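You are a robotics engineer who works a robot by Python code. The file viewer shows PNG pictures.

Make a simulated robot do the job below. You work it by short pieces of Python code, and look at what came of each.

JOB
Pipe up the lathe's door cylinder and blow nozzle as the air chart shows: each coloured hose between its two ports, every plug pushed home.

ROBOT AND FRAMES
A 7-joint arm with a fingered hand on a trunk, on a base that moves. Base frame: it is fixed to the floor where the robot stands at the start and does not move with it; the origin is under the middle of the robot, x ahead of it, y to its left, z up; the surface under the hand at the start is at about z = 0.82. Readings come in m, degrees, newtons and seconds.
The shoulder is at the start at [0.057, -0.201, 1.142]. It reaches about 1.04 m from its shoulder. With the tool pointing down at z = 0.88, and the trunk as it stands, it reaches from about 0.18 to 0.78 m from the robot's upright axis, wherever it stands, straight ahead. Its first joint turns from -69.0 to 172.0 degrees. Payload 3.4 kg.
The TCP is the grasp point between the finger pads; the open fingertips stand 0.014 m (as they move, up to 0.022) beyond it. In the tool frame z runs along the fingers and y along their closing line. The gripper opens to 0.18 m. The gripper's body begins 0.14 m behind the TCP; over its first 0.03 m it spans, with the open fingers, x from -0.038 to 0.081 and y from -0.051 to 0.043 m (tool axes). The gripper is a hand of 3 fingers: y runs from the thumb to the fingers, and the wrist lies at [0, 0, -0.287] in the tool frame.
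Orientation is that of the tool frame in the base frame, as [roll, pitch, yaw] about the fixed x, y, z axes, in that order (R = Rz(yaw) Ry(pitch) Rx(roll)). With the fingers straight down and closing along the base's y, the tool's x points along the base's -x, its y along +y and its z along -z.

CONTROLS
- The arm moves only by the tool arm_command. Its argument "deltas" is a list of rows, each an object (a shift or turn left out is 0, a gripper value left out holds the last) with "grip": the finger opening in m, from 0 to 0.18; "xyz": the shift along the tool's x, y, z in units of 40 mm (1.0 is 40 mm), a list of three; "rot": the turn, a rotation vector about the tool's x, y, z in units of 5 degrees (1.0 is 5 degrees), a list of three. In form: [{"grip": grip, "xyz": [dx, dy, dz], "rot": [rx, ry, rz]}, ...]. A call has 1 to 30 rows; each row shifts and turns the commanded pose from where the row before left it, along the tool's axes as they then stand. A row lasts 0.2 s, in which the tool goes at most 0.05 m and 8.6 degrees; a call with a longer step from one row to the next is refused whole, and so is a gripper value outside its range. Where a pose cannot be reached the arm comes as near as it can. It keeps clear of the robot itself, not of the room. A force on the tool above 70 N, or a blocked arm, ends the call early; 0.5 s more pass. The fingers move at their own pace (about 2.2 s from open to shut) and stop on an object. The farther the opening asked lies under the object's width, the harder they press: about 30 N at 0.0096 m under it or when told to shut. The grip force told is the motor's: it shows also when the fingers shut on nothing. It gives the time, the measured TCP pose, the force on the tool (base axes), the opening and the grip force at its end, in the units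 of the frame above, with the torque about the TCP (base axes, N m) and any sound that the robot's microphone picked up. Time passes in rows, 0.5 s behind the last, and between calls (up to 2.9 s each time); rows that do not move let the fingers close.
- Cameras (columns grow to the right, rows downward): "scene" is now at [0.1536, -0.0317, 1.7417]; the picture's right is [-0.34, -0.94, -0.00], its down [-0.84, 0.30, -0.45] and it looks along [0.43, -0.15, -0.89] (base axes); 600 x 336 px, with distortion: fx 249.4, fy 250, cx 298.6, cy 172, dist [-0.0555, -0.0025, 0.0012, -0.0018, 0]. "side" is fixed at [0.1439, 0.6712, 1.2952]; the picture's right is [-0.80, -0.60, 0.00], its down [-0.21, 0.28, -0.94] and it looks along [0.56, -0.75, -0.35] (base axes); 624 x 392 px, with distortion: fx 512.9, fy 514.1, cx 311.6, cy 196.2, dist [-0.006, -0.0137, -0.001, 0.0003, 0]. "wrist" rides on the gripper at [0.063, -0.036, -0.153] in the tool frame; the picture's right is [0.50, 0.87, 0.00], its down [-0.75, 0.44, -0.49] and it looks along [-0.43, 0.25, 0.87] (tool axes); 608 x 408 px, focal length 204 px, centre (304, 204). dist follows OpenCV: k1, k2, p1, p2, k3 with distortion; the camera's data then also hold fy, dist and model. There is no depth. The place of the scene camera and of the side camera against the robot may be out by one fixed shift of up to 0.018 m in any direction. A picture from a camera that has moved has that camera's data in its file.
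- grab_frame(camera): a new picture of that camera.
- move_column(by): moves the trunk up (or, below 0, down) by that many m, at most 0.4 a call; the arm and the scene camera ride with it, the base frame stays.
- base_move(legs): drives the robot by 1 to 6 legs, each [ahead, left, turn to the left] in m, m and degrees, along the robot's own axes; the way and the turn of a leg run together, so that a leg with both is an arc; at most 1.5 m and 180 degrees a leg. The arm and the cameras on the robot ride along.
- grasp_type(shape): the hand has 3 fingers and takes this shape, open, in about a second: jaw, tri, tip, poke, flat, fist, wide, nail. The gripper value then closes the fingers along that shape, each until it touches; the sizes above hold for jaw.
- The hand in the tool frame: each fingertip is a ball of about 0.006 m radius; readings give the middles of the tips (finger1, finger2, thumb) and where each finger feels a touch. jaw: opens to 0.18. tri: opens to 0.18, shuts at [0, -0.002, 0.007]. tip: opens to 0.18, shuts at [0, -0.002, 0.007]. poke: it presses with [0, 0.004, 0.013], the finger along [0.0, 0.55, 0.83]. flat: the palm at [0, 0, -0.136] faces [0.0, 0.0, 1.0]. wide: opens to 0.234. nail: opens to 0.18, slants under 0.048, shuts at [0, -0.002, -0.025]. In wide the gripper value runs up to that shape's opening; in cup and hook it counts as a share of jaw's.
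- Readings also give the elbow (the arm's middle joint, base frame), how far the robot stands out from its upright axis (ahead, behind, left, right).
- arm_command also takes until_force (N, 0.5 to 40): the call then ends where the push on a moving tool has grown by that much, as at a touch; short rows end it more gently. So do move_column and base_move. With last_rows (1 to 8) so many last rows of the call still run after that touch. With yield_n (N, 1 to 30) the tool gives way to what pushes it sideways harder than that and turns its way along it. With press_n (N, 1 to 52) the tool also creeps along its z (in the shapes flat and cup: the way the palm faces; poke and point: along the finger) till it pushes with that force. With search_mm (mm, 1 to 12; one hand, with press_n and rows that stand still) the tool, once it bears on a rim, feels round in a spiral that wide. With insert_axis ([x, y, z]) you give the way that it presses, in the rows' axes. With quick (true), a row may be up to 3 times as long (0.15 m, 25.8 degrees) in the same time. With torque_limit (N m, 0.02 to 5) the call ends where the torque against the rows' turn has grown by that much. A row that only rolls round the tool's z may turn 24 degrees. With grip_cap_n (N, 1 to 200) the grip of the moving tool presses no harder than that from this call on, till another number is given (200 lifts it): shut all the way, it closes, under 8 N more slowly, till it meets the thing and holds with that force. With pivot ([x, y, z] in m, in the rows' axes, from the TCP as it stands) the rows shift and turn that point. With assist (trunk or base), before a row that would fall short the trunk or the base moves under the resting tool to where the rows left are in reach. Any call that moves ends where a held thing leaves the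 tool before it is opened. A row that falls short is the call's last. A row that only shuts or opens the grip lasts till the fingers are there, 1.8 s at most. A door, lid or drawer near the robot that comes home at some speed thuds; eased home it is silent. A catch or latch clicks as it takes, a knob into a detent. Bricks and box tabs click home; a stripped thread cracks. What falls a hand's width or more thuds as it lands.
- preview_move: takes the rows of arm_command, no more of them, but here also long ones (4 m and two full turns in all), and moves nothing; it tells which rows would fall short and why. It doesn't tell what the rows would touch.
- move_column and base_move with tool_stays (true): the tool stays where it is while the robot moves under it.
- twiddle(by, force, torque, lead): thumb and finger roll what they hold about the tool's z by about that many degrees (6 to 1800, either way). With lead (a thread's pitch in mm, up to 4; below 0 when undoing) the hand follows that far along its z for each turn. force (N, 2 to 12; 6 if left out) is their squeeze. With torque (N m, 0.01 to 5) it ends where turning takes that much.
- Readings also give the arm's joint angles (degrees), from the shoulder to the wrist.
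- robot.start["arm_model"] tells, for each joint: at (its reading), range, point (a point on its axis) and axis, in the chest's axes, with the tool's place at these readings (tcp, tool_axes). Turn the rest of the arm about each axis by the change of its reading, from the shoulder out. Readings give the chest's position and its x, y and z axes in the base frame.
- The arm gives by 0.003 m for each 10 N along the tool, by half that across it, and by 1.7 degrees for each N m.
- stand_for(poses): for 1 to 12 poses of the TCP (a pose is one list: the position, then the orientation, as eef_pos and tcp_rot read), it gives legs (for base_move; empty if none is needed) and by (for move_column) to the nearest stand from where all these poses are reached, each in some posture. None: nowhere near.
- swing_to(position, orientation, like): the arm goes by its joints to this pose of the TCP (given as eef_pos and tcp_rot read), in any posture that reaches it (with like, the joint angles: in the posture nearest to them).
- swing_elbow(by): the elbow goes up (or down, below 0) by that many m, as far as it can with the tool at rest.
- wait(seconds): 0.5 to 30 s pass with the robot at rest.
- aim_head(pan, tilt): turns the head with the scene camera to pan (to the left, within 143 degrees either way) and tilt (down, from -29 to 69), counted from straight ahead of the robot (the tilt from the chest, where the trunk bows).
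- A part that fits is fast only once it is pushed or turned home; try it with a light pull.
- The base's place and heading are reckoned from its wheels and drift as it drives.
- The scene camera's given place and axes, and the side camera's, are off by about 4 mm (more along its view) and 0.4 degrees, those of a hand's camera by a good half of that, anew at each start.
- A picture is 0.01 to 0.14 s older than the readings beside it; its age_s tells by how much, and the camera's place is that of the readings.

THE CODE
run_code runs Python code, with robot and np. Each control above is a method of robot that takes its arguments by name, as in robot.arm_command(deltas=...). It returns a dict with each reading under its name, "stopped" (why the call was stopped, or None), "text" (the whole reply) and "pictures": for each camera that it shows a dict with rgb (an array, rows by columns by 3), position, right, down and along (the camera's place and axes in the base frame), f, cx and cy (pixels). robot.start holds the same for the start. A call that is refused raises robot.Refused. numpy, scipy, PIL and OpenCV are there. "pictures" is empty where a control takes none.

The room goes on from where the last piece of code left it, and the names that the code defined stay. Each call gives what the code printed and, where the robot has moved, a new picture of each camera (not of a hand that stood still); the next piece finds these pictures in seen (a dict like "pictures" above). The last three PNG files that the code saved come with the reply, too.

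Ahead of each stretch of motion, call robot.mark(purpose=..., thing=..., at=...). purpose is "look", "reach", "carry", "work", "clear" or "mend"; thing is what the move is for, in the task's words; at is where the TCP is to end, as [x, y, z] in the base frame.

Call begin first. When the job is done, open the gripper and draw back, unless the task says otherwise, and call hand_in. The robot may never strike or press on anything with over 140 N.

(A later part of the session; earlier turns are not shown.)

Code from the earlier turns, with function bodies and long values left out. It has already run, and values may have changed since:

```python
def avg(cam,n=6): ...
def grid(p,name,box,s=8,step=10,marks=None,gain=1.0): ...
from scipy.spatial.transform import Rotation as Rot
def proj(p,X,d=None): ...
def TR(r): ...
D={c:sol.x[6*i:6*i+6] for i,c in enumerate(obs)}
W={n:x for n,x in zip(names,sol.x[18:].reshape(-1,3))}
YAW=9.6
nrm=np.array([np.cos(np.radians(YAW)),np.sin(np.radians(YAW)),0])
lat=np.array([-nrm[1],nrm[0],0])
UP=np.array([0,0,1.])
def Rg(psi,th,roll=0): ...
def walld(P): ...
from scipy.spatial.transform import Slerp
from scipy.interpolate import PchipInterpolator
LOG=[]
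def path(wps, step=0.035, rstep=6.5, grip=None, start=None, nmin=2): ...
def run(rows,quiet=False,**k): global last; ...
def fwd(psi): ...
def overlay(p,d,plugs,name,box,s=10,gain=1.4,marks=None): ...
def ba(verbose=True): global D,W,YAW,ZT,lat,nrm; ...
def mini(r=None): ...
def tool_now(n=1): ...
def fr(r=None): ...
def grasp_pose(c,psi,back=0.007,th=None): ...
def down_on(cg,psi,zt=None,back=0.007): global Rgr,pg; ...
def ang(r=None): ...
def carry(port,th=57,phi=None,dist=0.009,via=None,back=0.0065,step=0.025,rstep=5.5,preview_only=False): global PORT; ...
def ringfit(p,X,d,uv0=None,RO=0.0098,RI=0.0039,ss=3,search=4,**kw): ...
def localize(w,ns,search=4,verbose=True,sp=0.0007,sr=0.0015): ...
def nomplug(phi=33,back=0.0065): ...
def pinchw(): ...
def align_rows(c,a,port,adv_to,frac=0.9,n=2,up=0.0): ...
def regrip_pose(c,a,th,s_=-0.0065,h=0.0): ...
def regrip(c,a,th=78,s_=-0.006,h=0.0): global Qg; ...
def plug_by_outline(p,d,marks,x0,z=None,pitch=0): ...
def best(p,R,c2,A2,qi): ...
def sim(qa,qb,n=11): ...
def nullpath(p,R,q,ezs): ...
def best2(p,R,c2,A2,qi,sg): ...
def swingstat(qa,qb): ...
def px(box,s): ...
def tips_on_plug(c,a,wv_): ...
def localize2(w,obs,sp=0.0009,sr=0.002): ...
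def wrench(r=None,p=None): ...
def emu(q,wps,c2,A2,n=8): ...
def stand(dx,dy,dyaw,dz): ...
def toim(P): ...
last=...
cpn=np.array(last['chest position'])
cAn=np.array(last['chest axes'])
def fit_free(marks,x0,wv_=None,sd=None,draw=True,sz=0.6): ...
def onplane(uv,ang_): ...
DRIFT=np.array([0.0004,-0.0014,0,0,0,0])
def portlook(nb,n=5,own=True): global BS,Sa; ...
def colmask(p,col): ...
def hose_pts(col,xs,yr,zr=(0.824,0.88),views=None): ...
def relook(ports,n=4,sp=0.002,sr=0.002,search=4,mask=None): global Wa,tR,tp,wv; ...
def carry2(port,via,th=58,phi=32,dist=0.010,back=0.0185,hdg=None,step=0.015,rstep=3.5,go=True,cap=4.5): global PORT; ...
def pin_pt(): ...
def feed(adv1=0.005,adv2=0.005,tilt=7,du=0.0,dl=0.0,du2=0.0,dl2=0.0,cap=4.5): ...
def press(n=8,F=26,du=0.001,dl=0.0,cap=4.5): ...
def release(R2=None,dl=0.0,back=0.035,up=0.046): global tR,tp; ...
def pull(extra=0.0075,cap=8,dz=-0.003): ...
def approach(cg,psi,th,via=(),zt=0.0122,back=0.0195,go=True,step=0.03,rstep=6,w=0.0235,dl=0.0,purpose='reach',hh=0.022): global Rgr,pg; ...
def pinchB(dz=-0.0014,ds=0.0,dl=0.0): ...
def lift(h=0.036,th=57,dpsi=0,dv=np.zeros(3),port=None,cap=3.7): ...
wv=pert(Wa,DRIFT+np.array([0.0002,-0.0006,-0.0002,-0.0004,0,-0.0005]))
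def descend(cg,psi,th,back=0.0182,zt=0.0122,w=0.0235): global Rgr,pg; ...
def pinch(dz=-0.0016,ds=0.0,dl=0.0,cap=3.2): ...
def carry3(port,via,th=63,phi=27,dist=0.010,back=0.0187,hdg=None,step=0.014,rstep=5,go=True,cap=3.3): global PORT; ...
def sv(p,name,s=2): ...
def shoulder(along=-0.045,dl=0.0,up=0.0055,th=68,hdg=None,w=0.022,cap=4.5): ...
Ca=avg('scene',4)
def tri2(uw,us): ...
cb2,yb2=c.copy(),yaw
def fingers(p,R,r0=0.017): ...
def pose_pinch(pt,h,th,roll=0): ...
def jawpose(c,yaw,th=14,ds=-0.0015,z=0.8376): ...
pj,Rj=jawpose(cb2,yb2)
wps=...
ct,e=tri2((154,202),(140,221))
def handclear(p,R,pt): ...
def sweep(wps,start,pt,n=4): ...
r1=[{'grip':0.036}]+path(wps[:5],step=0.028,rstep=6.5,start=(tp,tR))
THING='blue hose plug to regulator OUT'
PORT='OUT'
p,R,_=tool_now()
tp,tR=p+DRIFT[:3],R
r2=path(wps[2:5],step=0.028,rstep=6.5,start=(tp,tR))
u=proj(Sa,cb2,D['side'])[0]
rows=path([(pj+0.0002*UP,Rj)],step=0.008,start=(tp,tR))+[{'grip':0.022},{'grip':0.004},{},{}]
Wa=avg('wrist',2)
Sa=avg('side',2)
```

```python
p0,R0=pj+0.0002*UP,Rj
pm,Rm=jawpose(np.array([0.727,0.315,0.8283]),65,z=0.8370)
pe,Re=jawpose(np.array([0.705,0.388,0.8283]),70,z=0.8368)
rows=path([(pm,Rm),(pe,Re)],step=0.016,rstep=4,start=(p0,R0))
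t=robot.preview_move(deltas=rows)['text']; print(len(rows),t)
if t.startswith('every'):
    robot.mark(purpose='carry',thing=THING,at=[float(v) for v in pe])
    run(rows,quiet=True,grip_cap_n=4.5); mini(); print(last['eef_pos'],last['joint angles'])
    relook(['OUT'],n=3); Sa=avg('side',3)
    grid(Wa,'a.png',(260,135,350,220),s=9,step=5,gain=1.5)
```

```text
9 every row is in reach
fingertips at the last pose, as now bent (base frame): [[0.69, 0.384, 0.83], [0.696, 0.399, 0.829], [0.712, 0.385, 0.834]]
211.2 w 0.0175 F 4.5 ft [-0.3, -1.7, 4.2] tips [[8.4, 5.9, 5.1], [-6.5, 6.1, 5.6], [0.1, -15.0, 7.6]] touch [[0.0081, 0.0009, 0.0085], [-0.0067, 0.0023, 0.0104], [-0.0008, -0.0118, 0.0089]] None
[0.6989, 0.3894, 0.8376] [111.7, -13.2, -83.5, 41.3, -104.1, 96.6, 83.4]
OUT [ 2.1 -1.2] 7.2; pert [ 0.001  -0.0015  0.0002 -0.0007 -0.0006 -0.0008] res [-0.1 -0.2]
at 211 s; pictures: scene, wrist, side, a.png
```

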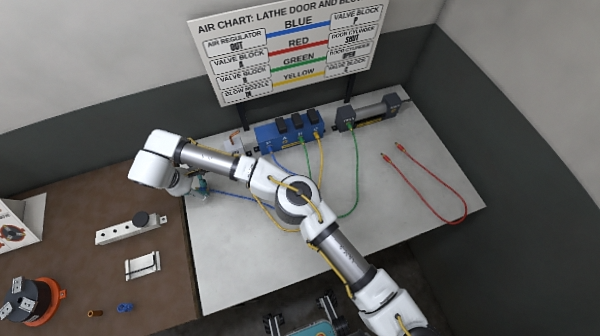

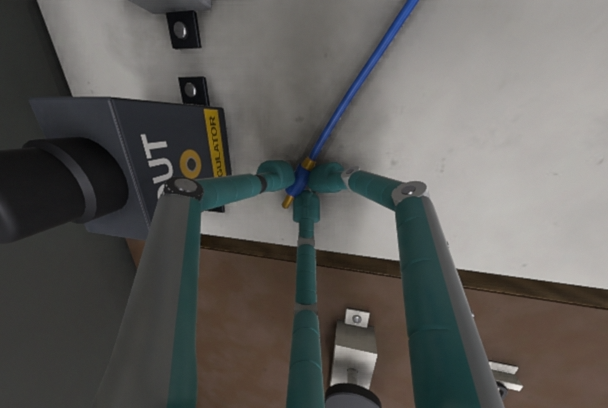

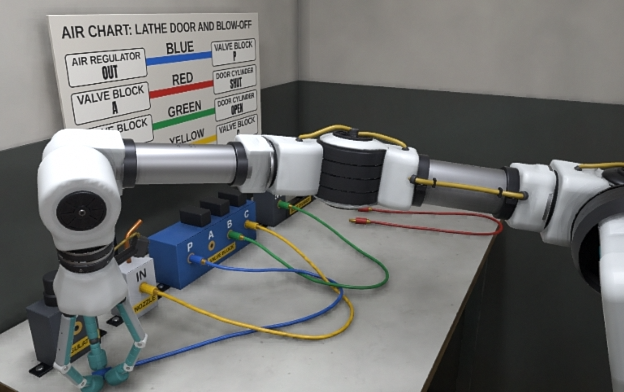

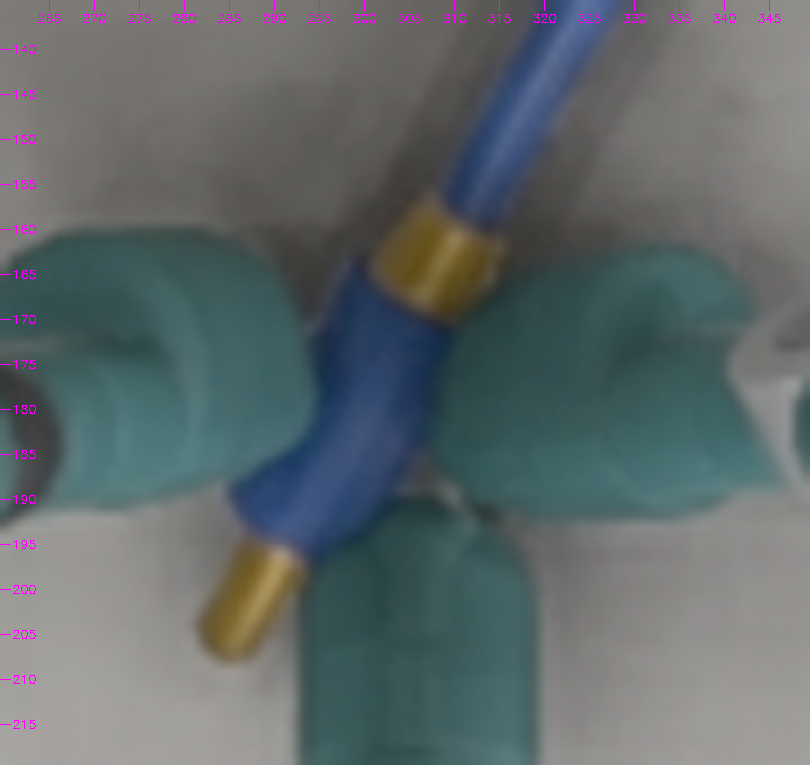

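```python
psi=70.
cg=np.array([0.703,0.382,0.8283])
pg,Rgr=grasp_pose(cg,psi,back=0.007,th=56); pg[2]=ZT+0.0122
wps=[(tp+0.018*UP,tR),(pg+0.04*UP-0.004*fwd(psi),Slerp([0,1],Rot.from_matrix([tR,Rgr]))(0.6).as_matrix()),(pg+0.026*UP-0.006*fwd(psi),Rgr)]
rows=[{'grip':0.034}]+path(wps,step=0.02,rstep=7.8,start=(tp,tR))
t=robot.preview_move(deltas=rows)['text']; print(len(rows),t)
o=emu(np.array(last['joint angles']),wps,cpn,cAn,n=3); print([k[0].round().tolist() for k in o][::2])
if t.startswith('every'):
    robot.mark(purpose='reach',thing=THING,at=[float(v) for v in pg])
    run(rows,quiet=True,grip_cap_n=3); mini(); print(last['eef_pos'],last['joint angles'])
    relook(['OUT'],n=3); Sa=avg('side',3)
    grid(Wa,'a.png',(280,130,380,230),s=9,step=5,gain=1.4)
    grid(Sa,'b.png',(60,340,160,392),s=10,step=5,gain=1.3)
```

```text
16 every row is in reach
fingertips at the last pose, as now bent (base frame): [[0.704, 0.368, 0.852], [0.69, 0.373, 0.852], [0.701, 0.384, 0.868]]
[[112.0, -13.0, -83.0, 41.0, -104.0, 97.0, 83.0], [113.0, -13.0, -83.0, 40.0, -104.0, 97.0, 82.0], [111.0, 8.0, -83.0, 80.0, -111.0, 79.0, 70.0], [106.0, 22.0, -83.0, 94.0, -114.0, 58.0, 44.0], [97.0, 30.0, -81.0, 93.0, -100.0, 39.0, 3.0]]
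216.3 w 0.0344 F 0.1 ft [-0.6, -0.8, -0.2] tips [[19.5, 11.8, 7.1], [-19.7, 12.0, 6.6], [-0.5, -23.5, 7.2]] touch None None
[0.6965, 0.3703, 0.8611] [98.1, 29.8, -82.1, 93.5, -99.7, 38.7, 4.5]
OUT [ 2.1 -1. ] 6.6; pert [ 0.0009 -0.0005 -0.0002 -0.0003 -0.0003 -0.0006] res [ 0.1 -0.1]
at 216 s; pictures: scene, wrist, side, a.png, b.png
```

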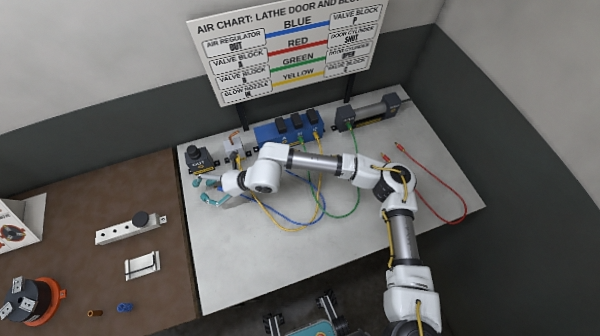

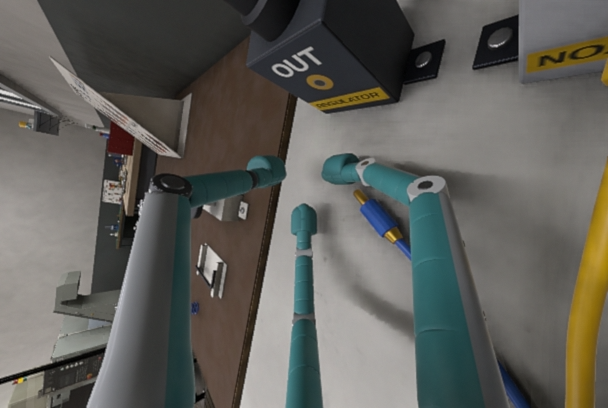

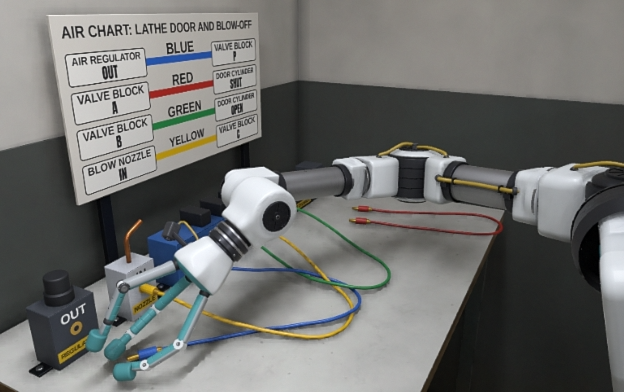

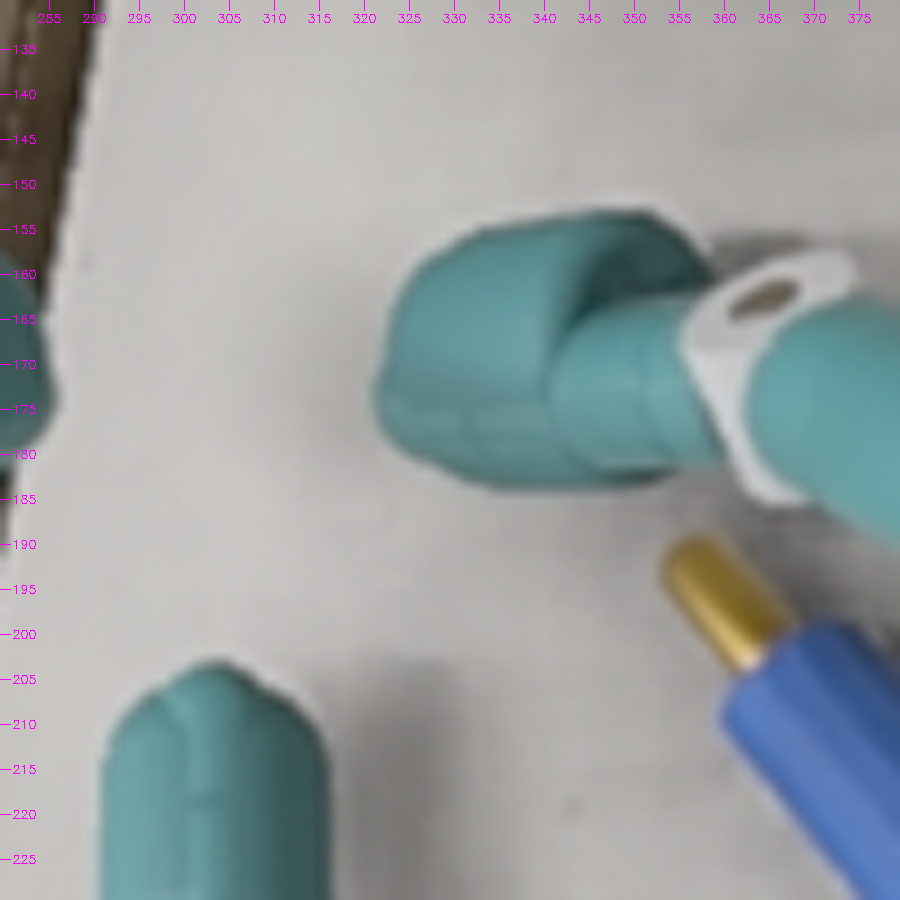

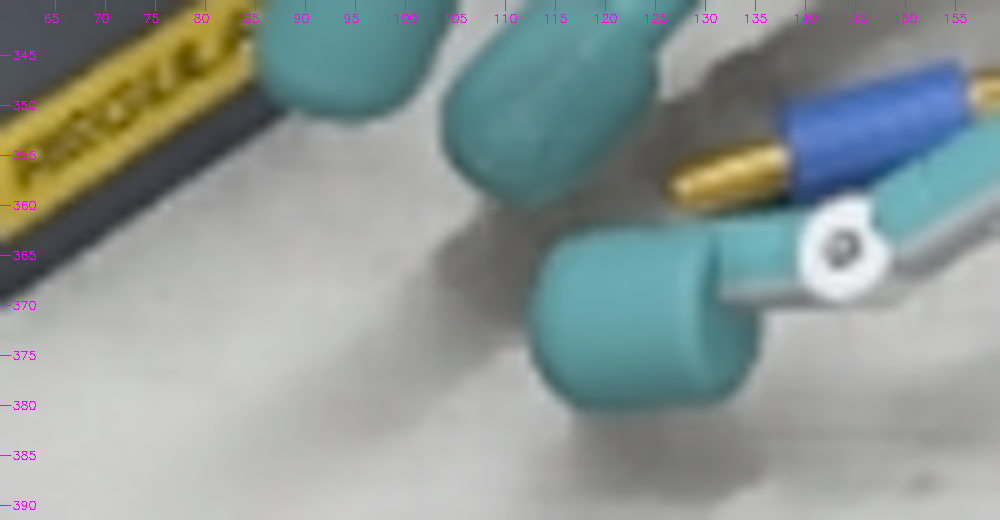

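```python
grid(Wa,'c.png',(340,180,420,260),s=10,step=5,gain=1.2)
s_=px((60,340),10); w_=px((280,130),9)
marks=[('s','pt',s_(675,187),28),('s','body',s_(800,100)),('s','body',s_(940,65)),('s','body',s_(810,200)),('s','pin',s_(740,155)),('s','pin',s_(740,202)),
('w','pin',w_(663,570)),('w','pin',w_(690,535)),('w','pin',w_(725,655)),('w','pin',w_(775,598)),('w','body',w_(725,725)),('w','body',w_(850,890)),('w','body',w_(880,650)),('w','body',w_(820,621))]
c,a,yaw,pit=fit_free(marks,[690,325,829,70,0])
hose_pts('y',np.arange(0.74,0.59,-0.02),(0.16,0.26))
```

```text
centre,yaw,pitch [696.4 317.2 828.3  64.9  -0. ] res [-2.  -0.   0.2  0.5  0.4 -0.3 -1.1 -1.9  1.6  0.3  0.2 -0.3  0.  -1.  -0.2 -0.8 -0.4]
[0.74  0.2   0.833] -23.1
[0.72  0.225 0.855] -28.8
[0.7   0.227 0.862] -13.6
[0.68  0.219 0.853] -16.6
[0.66  0.211 0.848] -16.2
[0.64  0.203 0.845] -16.1
[0.62  0.195 0.842] -17.0
[0.6   0.187 0.839] -15.5
at 216 s; pictures: c.png, a.png, b.png
```

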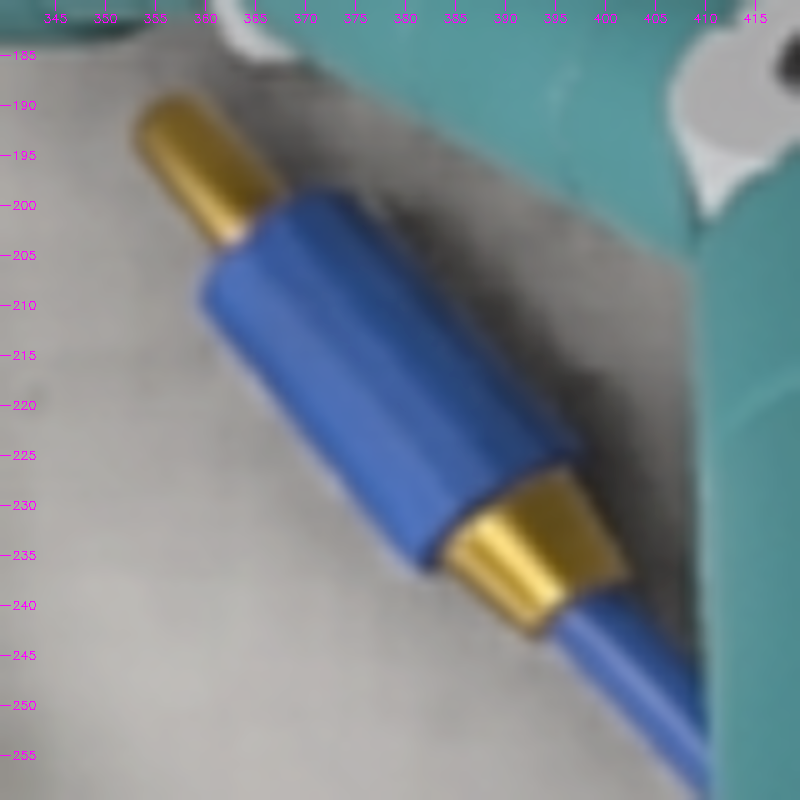

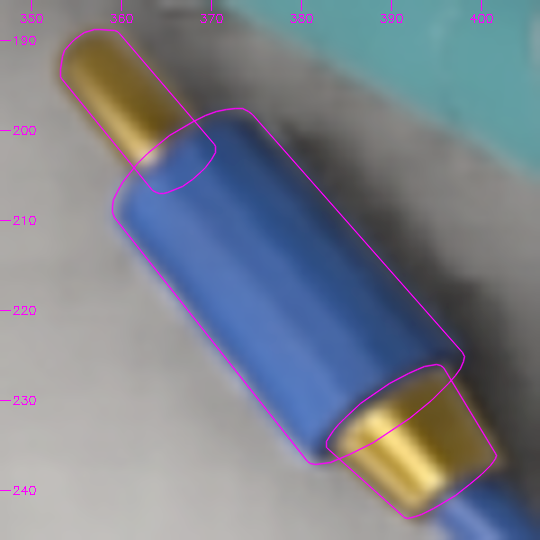

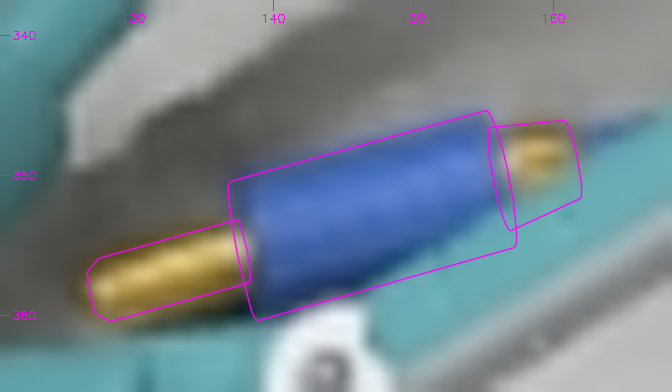

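```python
cb2,yb2=c.copy(),yaw
YH=np.array([[0.7955,0.247,0.870],[0.762,0.2415,0.870],[0.74,0.2375,0.867],[0.72,0.2325,0.864],[0.70,0.2265,0.859],[0.68,0.219,0.853],[0.66,0.211,0.849],[0.64,0.203,0.845],[0.60,0.187,0.839]])
tt=np.r_[0,np.cumsum(np.linalg.norm(np.diff(YH,axis=0),axis=1))]; ts=np.arange(0,tt[-1],0.002); YY=PchipInterpolator(tt,YH)(ts)
for h in (65,60,55,50):
    row=[]
    for th in (56,52,48):
        p,R=pose_pinch(cb2-0.008*fwd(yb2),h,th); o=''
        for F in fingers(p,R)[:2]:
            dh=np.linalg.norm(F[:,None,:2]-YY[None,:,:2],axis=2); m=dh<0.011
            if not m.any(): o+='   --    '; continue
            dz=np.where(m,YY[None,:,2]-F[:,None,2]+np.sqrt(np.clip(0.011**2-dh**2,0,1)),-1); i,j=np.unravel_index(dz.argmax(),dz.shape)
            o+=' %3d@%3d '%(dz.max()*1000,(ts[j]-0.034)*1000)
        row.append('th%d:%s'%(th,o))
    print('h',h,' | '.join(row))
```

```text
h 65 th56:  25@ 52    --     | th52:  20@ 50    --     | th48:  15@ 50    --    
h 60 th56:  23@ 57    --     | th52:  18@ 57    --     | th48:  13@ 55    --    
h 55 th56:  20@ 66    --     | th52:  15@ 66    --     | th48:  10@ 64    --    
h 50 th56:  16@ 74    --     | th52:  11@ 72    --     | th48:   6@ 72    --
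at 216 s; pictures: none, as the robot has not moved
```

```python
psi=56.
cg=cb2-0.0078*fwd(yb2)
ok=approach(cg,psi,51,zt=0.0122,back=0.0,step=0.022,hh=0.03,w=0.0245)
relook(['OUT'],n=3); Sa=avg('side',3); print(tp,pg)
T_=tips_on_plug(cb2,fwd(yb2),wv)
u=proj(wv,cb2,D['wrist'])[0]; overlay(wv,D['wrist'],[(cb2,fwd(yb2))],'a.png',(265,140,345,220),s=10,gain=1.5)
```

```text
11 every row is in reach | emu [ 100.   35.  -83.  105. -118.   49.   32.] min wall 0.350 min elbow z 1.01
219.1 w 0.0237 F 0.1 ft [-0.3, 0.9, 5.5] tips [[16.3, 7.4, 6.4], [-15.4, 6.7, 6.6], [-0.4, -17.2, 7.4]] touch [[0.0136, 0.0108, 0.0139], [-0.0125, 0.0103, 0.0142], None] None
mean [-0.15, 0.65, 4.48] [101.2, 34.1, -83.9, 105.6, -119.0, 49.4, 34.1]
OUT [ 3.  -0.4] 6.1; pert [ 0.0012 -0.0008 -0.0005 -0.0006 -0.0003 -0.0011] res [ 0.2 -0.2]
[0.6928 0.3085 0.837 ] [0.6922 0.3087 0.8345]
tips on plug (s,left,up) [[-11.6, -16.6, -1.0], [-6.0, 14.6, -0.7], [7.0, -2.6, 17.5]]
at 219 s; pictures: scene, wrist, side, a.png
```

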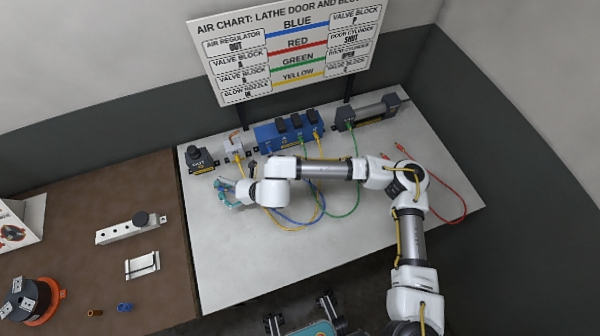

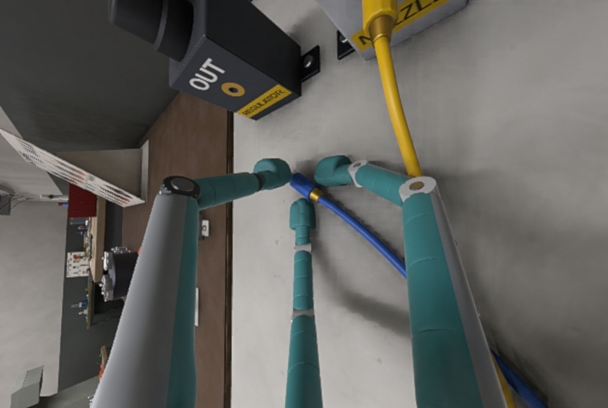

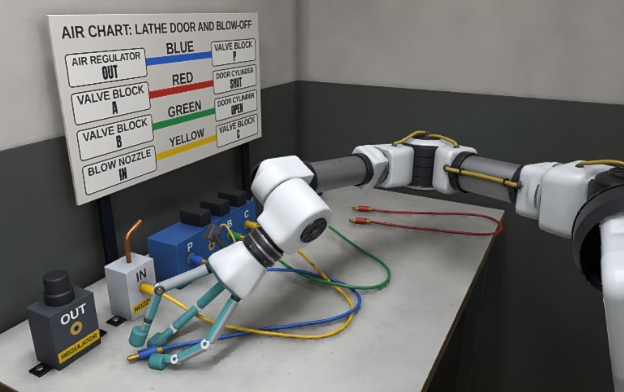

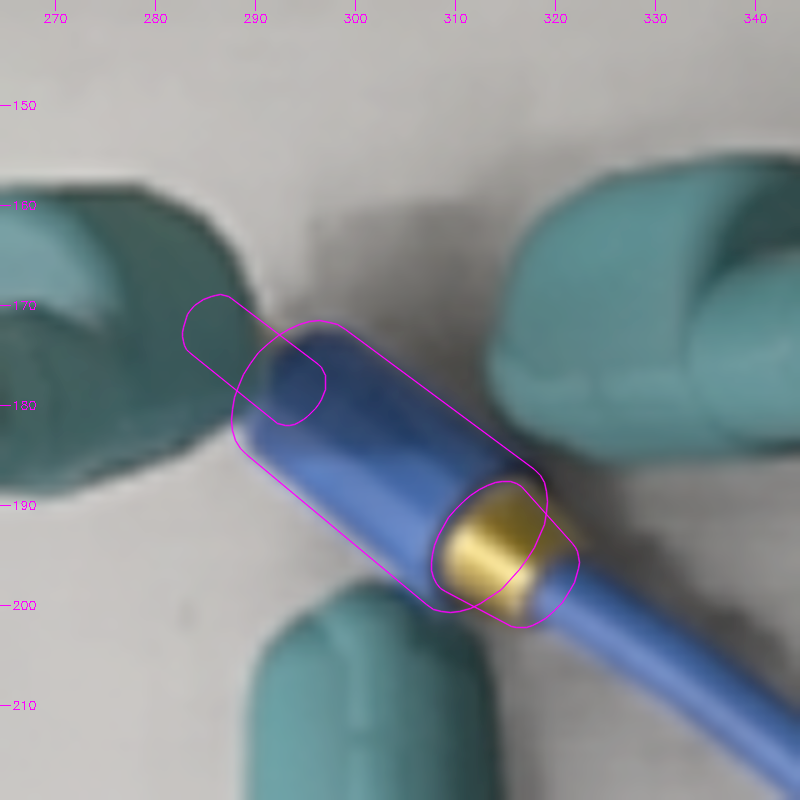

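```python
ok=pinchB(dz=-0.001,ds=0.0018,dl=0.001); print(ok)
if ok:
    run([{},{}],quiet=True,grip_cap_n=6.5); mini()
Wa=avg('wrist',3); grid(Wa,'a.png',(270,140,350,220),s=10,step=5,gain=1.6)
```

```text
220.4 w 0.0177 F 3.9 ft [0.5, -1.4, 2.5] tips [[13.0, 5.1, 6.8], [-12.8, 5.8, 6.3], [1.0, -12.1, 6.6]] touch [[0.0093, 0.0057, 0.0067], [-0.0106, 0.0062, 0.0077], [-0.0002, -0.0081, 0.0081]] None
sep 25.8
True
220.9 w 0.0176 F 6.2 ft [-0.5, -1.2, 2.8] tips [[12.2, 4.3, 5.6], [-11.1, 4.5, 5.6], [-0.2, -12.0, 5.1]] touch [[0.008, 0.0043, 0.007], [-0.0073, 0.0043, 0.0065], [0.0001, -0.0072, 0.0081]] None
at 221 s; pictures: scene, wrist, side, a.png
```

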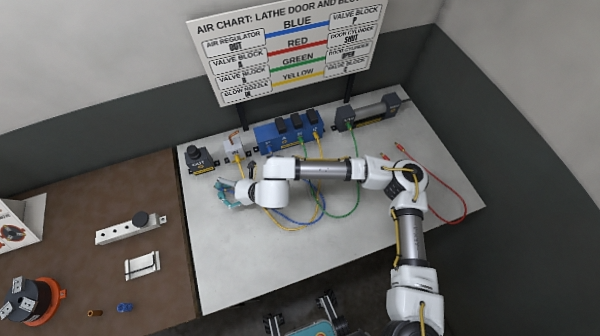

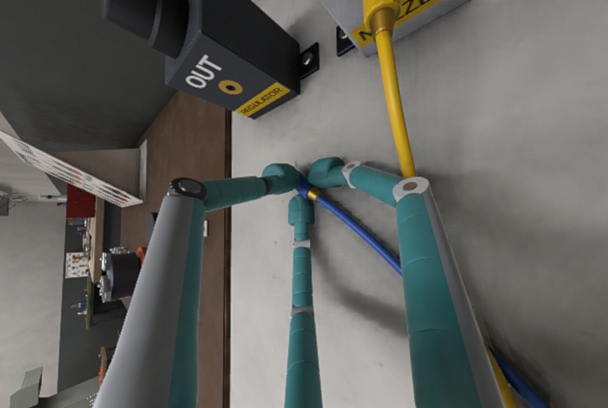

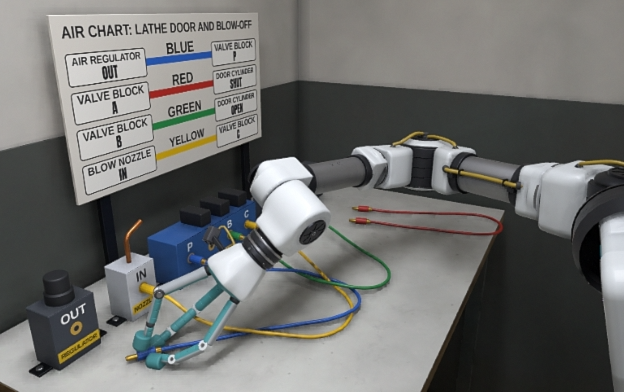

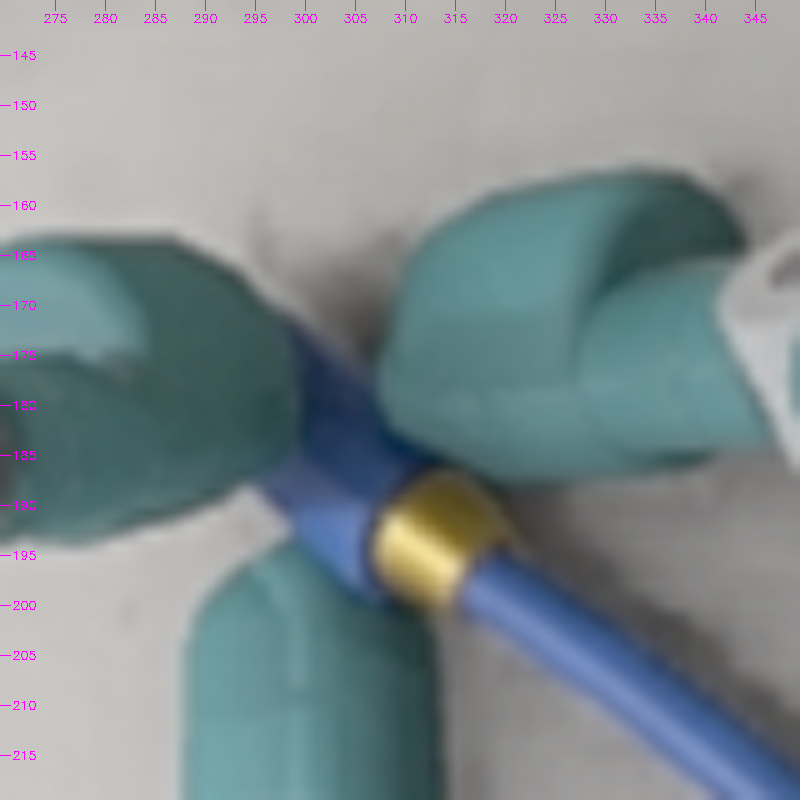

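```python
def carry4(port,via,hdg,th,dist=0.009,back=0.008,step=0.013,rstep=5.5,cap=6.5,go=True,du=0.001,dl=0.0):
    global PORT
    PORT=port
    R2=Rg(hdg,th); tgt=W[port]-(dist+back+0.028)*nrm-R2@np.array([0,0.004,0.007])+du*UP+dl*lat
    p,R,_=tool_now(); p=p+DRIFT[:3]
    wps=[(p+0.009*UP,R)]+[(np.array(v,float),Rg(h,t_)) for v,h,t_ in via]+[(tgt,R2)]
    rows=path(wps,step=step,rstep=rstep,start=(p,R))
    t=robot.preview_move(deltas=rows)['text']; o=emu(np.array(last['joint angles']),wps,cpn,cAn,n=4)
    print(len(rows),tgt.round(3),t.split('\n')[0],'| emu',o[-1][0].round(),'min wall %.3f'%min(walld(k[2][3]) for k in o),'min elbow z %.2f'%min(k[2][3,2] for k in o))
    if not go or not t.startswith('every'): return False
    robot.mark(purpose='carry',thing=THING,at=[float(v) for v in tgt])
    run(rows,quiet=True,grip_cap_n=cap); mini(); print(fr(),last['joint angles']); return not last['stopped']
ok=carry4('OUT',[((0.697,0.330,0.858),47,52),((0.708,0.358,0.873),22,53)],hdg=YAW-10,th=54,dist=0.010)
if ok: portlook(['IN'][:0],n=4)
```

```text
13 [0.725 0.368 0.878] every row is in reach | emu [ 106.   -3.  -82.   84. -145.  100.   88.] min wall 0.355 min elbow z 1.02
224.6 w 0.0085 F 7.1 ft [-0.4, -0.1, -0.5] tips [[5.7, 3.4, 4.7], [-4.9, 3.0, 4.6], [-0.8, -6.2, 5.5]] touch None stopped in row 13: the held thing left the tool; the commanded pose is now the measured one
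[-0.4 -0.  -0.5] [110.6, -2.7, -87.0, 83.7, -139.3, 97.4, 91.2]
at 225 s; pictures: scene, wrist, side
```

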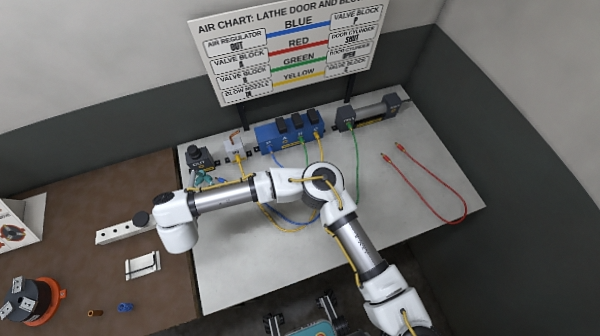

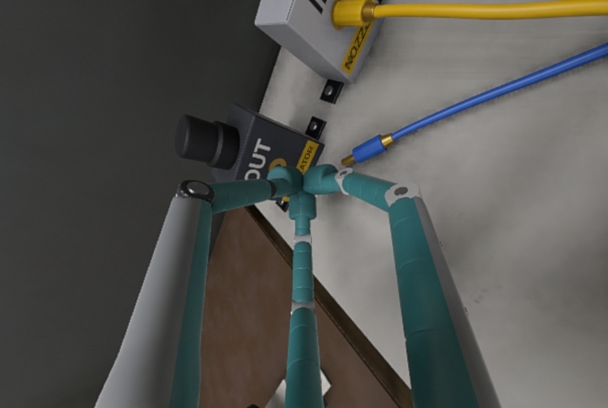

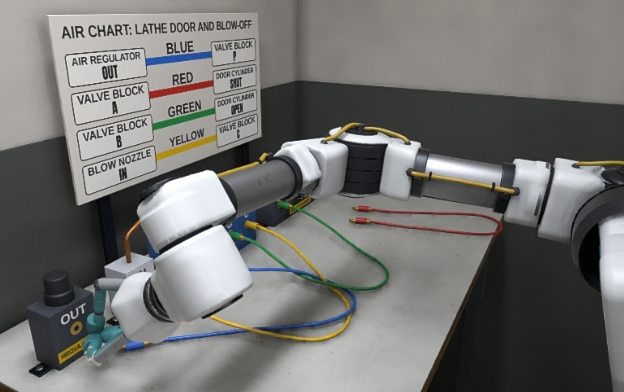

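```python
relook(['OUT'],n=4); Sa=avg('side',4); Ca=avg('scene',4)
grid(Wa,'a.png',(330,115,420,185),s=10,step=5,gain=1.2)
grid(Sa,'b.png',(230,225,410,350),s=6,step=10,gain=1.2)
grid(Sa,'c.png',(100,320,170,365),s=12,step=5,gain=1.2)
print(last['shape'])
for i,r in enumerate(LOG[74:],74):
    p,R=TR(r); print(i,r['clock'],p.round(3),'hd %.0f th %.0f'%(np.degrees(np.arctan2(R[1,2],R[0,2])),np.degrees(np.arccos(-R[2,2]))),'w',r['width'],r['finger_force'],r.get('mean force',r['ft_force']),r['torque'],(np.array(r['fingertips'])*1000).round(0).astype(int).tolist(),(r['stopped'] or '')[:30])
```

```text
OUT [2.8 0.7] 3.4; pert [ 0.0005 -0.0022 -0.0007 -0.0013  0.0001 -0.0015] res [ 0.3 -0.4]
jaw
74 142.7 [0.756 0.244 0.875] hd 4 th 71 w 0.0026 7.9 [2.46, 1.03, 2.42] [0.02, -0.04, 0.0] [[7, -1, 7], [-8, 2, 7], [1, -4, 6]] 
75 144.8 [0.719 0.238 0.92 ] hd 14 th 63 w 0.0323 0.0 [-1.3, -0.2, 0.8] [0.0, 0.03, -0.04] [[20, 12, 7], [-19, 12, 7], [0, -22, 7]] 
76 148.7 [0.648 0.238 0.838] hd 72 th 55 w 0.0225 0.1 [-0.13, -0.7, 4.49] [-0.08, -0.02, 0.02] [[16, 6, 8], [-15, 9, 7], [0, -18, 8]] 
77 150.4 [0.651 0.242 0.832] hd 72 th 55 w 0.0152 3.4 [-0.6, -1.05, 2.42] [0.02, -0.02, -0.07] [[9, 4, 6], [-10, 3, 6], [0, -11, 6]] 
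78 151.5 [0.653 0.248 0.838] hd 72 th 55 w 0.0239 0.0 [0.9, -0.3, 5.3] [-0.05, 0.01, -0.01] [[15, 8, 7], [-14, 7, 7], [-1, -18, 7]] 
79 153.0 [0.652 0.247 0.834] hd 72 th 55 w 0.0137 3.2 [-0.04, -1.25, 2.93] [-0.01, 0.0, 0.0] [[11, 4, 6], [-9, 4, 6], [0, -11, 6]] 
80 154.6 [0.655 0.256 0.862] hd 73 th 57 w 0.0092 4.7 [-0.7, -0.5, -0.4] [-0.03, -0.01, -0.01] [[9, 4, 7], [-9, 4, 6], [0, -7, 6]] 
81 155.6 [0.657 0.263 0.865] hd 72 th 57 w 0.0 4.3 [-0.4, -0.9, -0.5] [0.01, -0.02, -0.01] [[6, 3, 8], [-6, 3, 8], [0, -6, 8]] stopped in row 3: the held thi
82 158.1 [0.662 0.263 0.838] hd 70 th 54 w 0.0235 0.1 [0.13, 0.07, 2.86] [-0.07, -0.04, -0.03] [[16, 8, 7], [-16, 8, 7], [0, -20, 7]] 
83 159.8 [0.663 0.263 0.835] hd 70 th 54 w 0.0145 3.8 [-0.48, -0.85, 1.5] [0.01, 0.0, -0.03] [[12, 5, 6], [-12, 5, 6], [0, -11, 6]] 
84 161.3 [0.671 0.288 0.854] hd 70 th 57 w 0.0134 3.8 [0.0, -0.6, -0.6] [0.01, -0.02, 0.0] [[12, 5, 6], [-12, 5, 6], [0, -10, 6]] 
85 164.0 [0.697 0.402 0.873] hd 55 th 58 w 0.0125 3.2 [-1.2, -0.5, -0.7] [0.02, 0.02, 0.03] [[12, 5, 6], [-12, 5, 6], [0, -10, 6]] 
86 169.8 [0.72  0.369 0.877] hd 8 th 59 w 0.012 3.2 [-1.1, 0.4, -0.3] [0.02, -0.01, 0.05] [[13, 4, 8], [-11, 5, 8], [0, -9, 6]] 
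87 171.6 [0.731 0.371 0.879] hd -4 th 53 w 0.0134 3.8 [0.2, -0.9, -0.5] [0.01, -0.02, 0.02] [[13, 4, 8], [-11, 5, 8], [0, -10, 4]] 
88 172.7 [0.737 0.37  0.877] hd -4 th 53 w 0.011 4.5 [-0.5, -0.82, -0.33] [-0.01, 0.03, 0.07] [[13, 4, 7], [-11, 5, 8], [-1, -8, 6]] 
89 174.3 [0.738 0.372 0.879] hd 3 th 64 w 0.0071 5.6 [0.9, 0.0, -0.9] [0.0, 0.01, 0.01] [[4, 2, 6], [-5, 2, 6], [1, -6, 5]] stopped in row 6: the held thi
90 177.6 [0.763 0.178 0.872] hd 69 th 56 w 0.0277 0.0 [0.0, 0.2, -0.2] [0.0, -0.01, -0.02] [[18, 10, 7], [-18, 10, 8], [0, -20, 7]] 
91 179.7 [0.772 0.193 0.837] hd 64 th 56 w 0.024 0.0 [-0.09, -0.24, 3.33] [-0.03, -0.03, -0.01] [[14, 7, 7], [-15, 7, 6], [0, -18, 7]] 
92 180.8 [0.772 0.194 0.835] hd 64 th 56 w 0.0101 2.9 [0.1, -0.3, 3.48] [-0.01, -0.01, -0.02] [[11, 4, 7], [-10, 4, 7], [0, -10, 7]] 
93 181.3 [0.774 0.192 0.834] hd 64 th 56 w 0.0097 3.1 [0.2, 0.8, 2.9] [0.02, -0.02, -0.02] [[11, 4, 7], [-10, 4, 7], [0, -10, 7]] 
94 182.5 [0.768 0.18  0.845] hd 62 th 58 w 0.0047 2.8 [0.1, 0.2, -0.2] [-0.02, 0.02, 0.0] [[6, 4, 6], [-6, 3, 6], [0, -4, 6]] stopped in row 4: the held thi
95 185.2 [0.776 0.2   0.836] hd 66 th 56 w 0.0235 0.1 [-0.51, -0.61, 4.15] [-0.01, 0.06, 0.03] [[15, 6, 8], [-15, 7, 7], [0, -19, 6]] 
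96 186.5 [0.775 0.201 0.834] hd 66 th 56 w 0.0176 3.3 [-0.45, -1.02, 3.04] [0.0, 0.0, -0.02] [[13, 4, 7], [-12, 3, 5], [0, -12, 6]] 
97 187.0 [0.775 0.201 0.834] hd 66 th 56 w 0.0186 6.9 [0.09, -0.89, 2.26] [-0.02, -0.01, 0.0] [[13, 5, 6], [-12, 4, 6], [0, -11, 5]] 
98 190.3 [0.764 0.124 0.875] hd 7 th 59 w 0.0159 6.6 [0.0, 0.7, 0.9] [0.0, 0.01, 0.02] [[13, 5, 6], [-12, 4, 6], [-1, -10, 5]] 
99 192.4 [0.785 0.126 0.877] hd 7 th 59 w 0.0163 7.5 [-3.7, -1.7, 0.8] [-0.04, -0.01, 0.03] [[12, 6, 6], [-11, 6, 6], [-1, -10, 5]] 
100 196.9 [0.772 0.124 0.876] hd 7 th 68 w 0.0119 3.1 [-0.1, -0.61, 0.04] [0.01, 0.0, -0.01] [[11, 6, 8], [-9, 5, 6], [0, -9, 6]] 
101 199.1 [0.784 0.128 0.878] hd 7 th 68 w 0.0148 4.1 [-16.25, -2.94, 0.28] [-0.08, 0.18, -0.06] [[11, 7, 6], [-8, 8, 6], [0, -7, 5]] 
102 200.7 [0.777 0.125 0.875] hd 7 th 68 w 0.0086 7.8 [2.33, 1.19, 1.44] [0.04, -0.07, 0.0] [[8, 2, 5], [-9, 2, 6], [0, -6, 5]] 
103 203.0 [0.735 0.144 0.924] hd -1 th 53 w 0.0364 0.0 [0.1, -0.1, -0.6] [0.01, 0.01, -0.01] [[21, 13, 7], [-22, 13, 9], [0, -23, 7]] 
104 205.7 [0.724 0.275 0.854] hd -30 th 14 w 0.0364 0.0 [-0.8, 0.8, -0.2] [-0.03, -0.01, -0.02] [[21, 13, 7], [-22, 13, 9], [0, -23, 7]] 
105 208.9 [0.723 0.277 0.837] hd -30 th 14 w 0.0189 4.6 [-0.23, 0.2, 0.84] [0.0, -0.03, -0.01] [[9, 8, 5], [-9, 8, 6], [0, -14, 6]] 
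106 211.2 [0.699 0.389 0.838] hd -21 th 14 w 0.0175 4.5 [-0.3, -1.7, 4.2] [-0.06, -0.03, 0.01] [[8, 6, 5], [-6, 6, 6], [0, -15, 8]] 
107 216.3 [0.696 0.37  0.861] hd 71 th 56 w 0.0344 0.1 [-0.6, -0.8, -0.2] [0.02, -0.01, 0.01] [[20, 12, 7], [-20, 12, 7], [0, -24, 7]] 
108 219.1 [0.691 0.309 0.838] hd 55 th 51 w 0.0237 0.1 [-0.15, 0.65, 4.48] [-0.04, 0.05, 0.0] [[16, 7, 6], [-15, 7, 7], [0, -17, 7]] 
109 220.4 [0.691 0.312 0.835] hd 56 th 51 w 0.0177 3.9 [-0.3, -0.94, 2.7] [-0.04, 0.0, 0.0] [[13, 5, 7], [-13, 6, 6], [1, -12, 7]] 
110 220.9 [0.691 0.312 0.835] hd 56 th 51 w 0.0176 6.2 [0.24, -1.67, 2.95] [0.01, -0.01, 0.01] [[12, 4, 6], [-11, 4, 6], [0, -12, 5]] 
111 224.6 [0.726 0.369 0.877] hd -0 th 54 w 0.0085 7.1 [-0.4, -0.1, -0.5] [-0.02, -0.01, 0.01] [[6, 3, 5], [-5, 3, 5], [-1, -6, 6]] stopped in row 13: the held th
at 225 s; pictures: a.png, b.png, c.png
```

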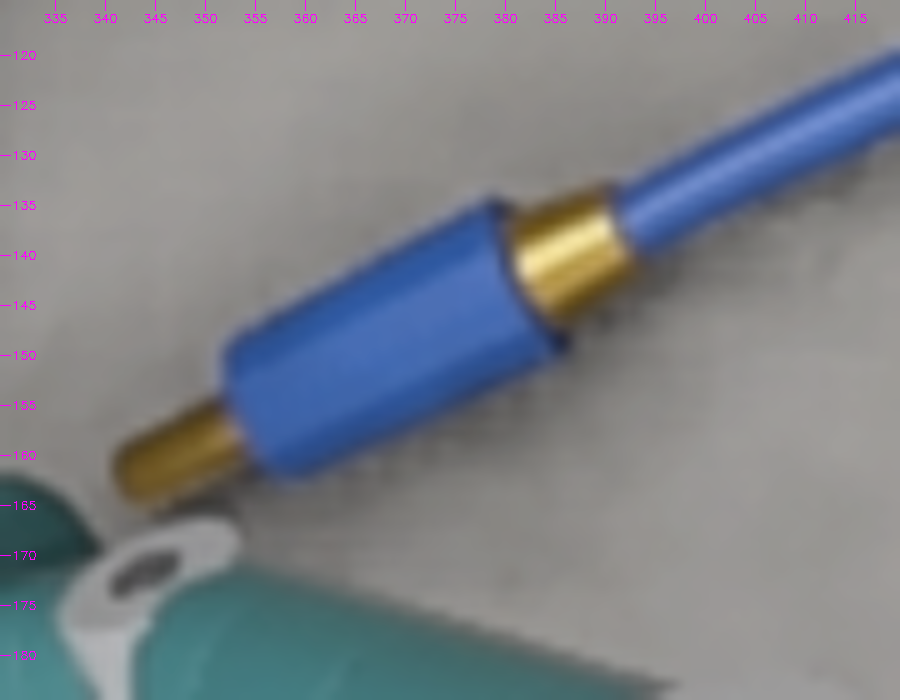

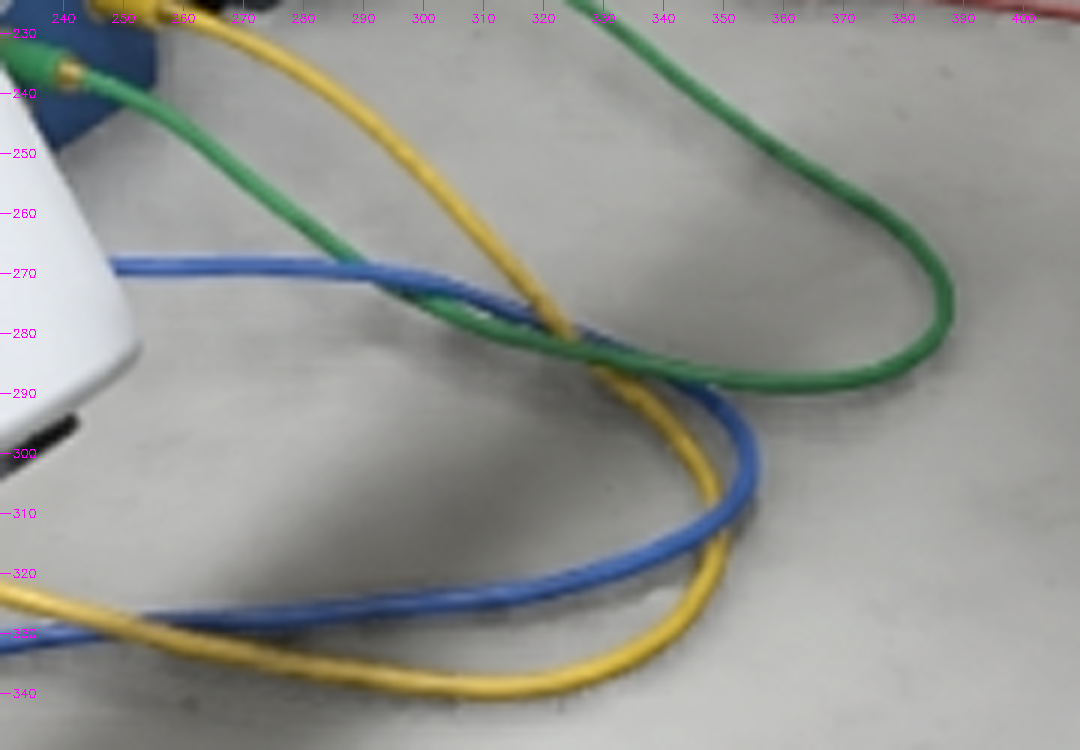

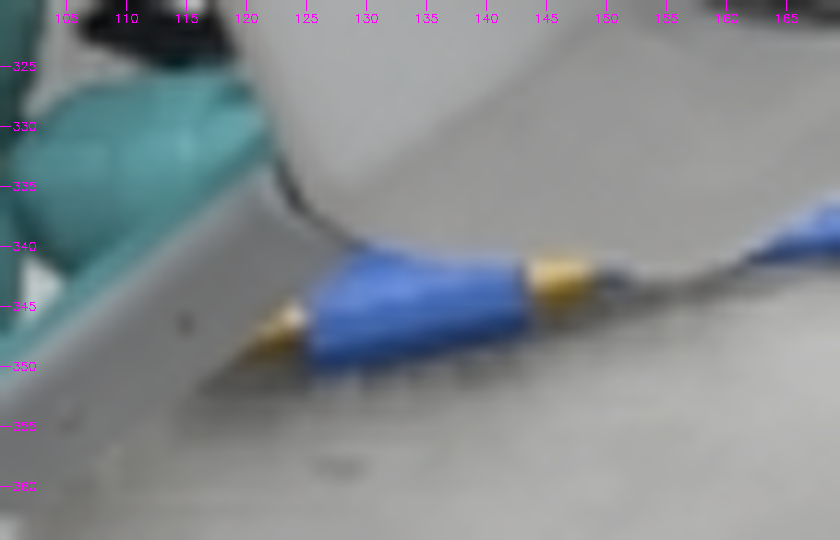

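```python
w_=px((330,115),10); s_=px((100,320),12)
marks=[('w','pin',w_(113,465)),('w','pin',w_(200,408)),('w','pin',w_(220,472)),('w','body',w_(245,335)),('w','body',w_(470,210)),('w','body',w_(330,467)),('w','body',w_(545,358)),('w','fer',w_(600,189)),('w','pt',w_(632,226),-20),
('s','body',s_(330,370)),('s','body',s_(510,333)),('s','pt',s_(560,282),-16.5)]
c,a,yaw,pit=fit_free(marks,[725,320,829,60,0])
cb2,yb2=c.copy(),yaw
hose_pts('y',np.arange(0.74,0.59,-0.02),(0.18,0.26))
def interf(c,yaw,hs,ths,s0=-0.005):
  for h in hs:
    row=[]
    for th in ths:
        p,R=pose_pinch(c+s0*fwd(yaw),h,th); o=''
        for F in fingers(p,R)[:2]:
            dh=np.linalg.norm(F[:,None,:2]-YY[None,:,:2],axis=2); m=dh<0.011
            if not m.any(): o+='   --    '; continue
            dz=np.where(m,YY[None,:,2]-F[:,None,2]+np.sqrt(np.clip(0.011**2-dh**2,0,1)),-1); i,j=np.unravel_index(dz.argmax(),dz.shape)
            o+=' %3d@%3d '%(dz.max()*1000,(ts[j]-0.034)*1000)
        row.append('th%d:%s'%(th,o))
    print('h',h,' | '.join(row))
interf(cb2,yb2,(60,55,50,45,40),(56,52,48))
```

```text
centre,yaw,pitch [727.  316.3 829.6  58.5   2.2] res [-0.7  0.4  0.1 -0.7 -0.6 -0.7 -0.  -0.6 -1.9 -1.6 -0.7  0.3  0.2 -0.9  0.5 -2.4]
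[0.74  0.211 0.824] 17.2
[0.72  0.209 0.824] 7.1
[0.7   0.181 0.824] -13.8
[0.68  0.2   0.833] -18.1
[0.66  0.207 0.841] -18.2
[0.64  0.201 0.839] -18.1
[0.62  0.196 0.839] -18.0
[0.6   0.181 0.832] -18.0
h 60 th56:  31@ 25    --     | th52:  26@ 24    --     | th48:  22@ 24    --    
h 55 th56:  29@ 32    --     | th52:  25@ 32    --     | th48:  21@ 30    --    
h 50 th56:  27@ 38    --     | th52:  23@ 38    --     | th48:  19@ 38    --    
h 45 th56:  25@ 46    --     | th52:  20@ 46    --     | th48:  16@ 44    --    
h 40 th56:  21@ 53    --     | th52:  16@ 52    --     | th48:  12@ 52    --
at 225 s; pictures: a.png, b.png
```

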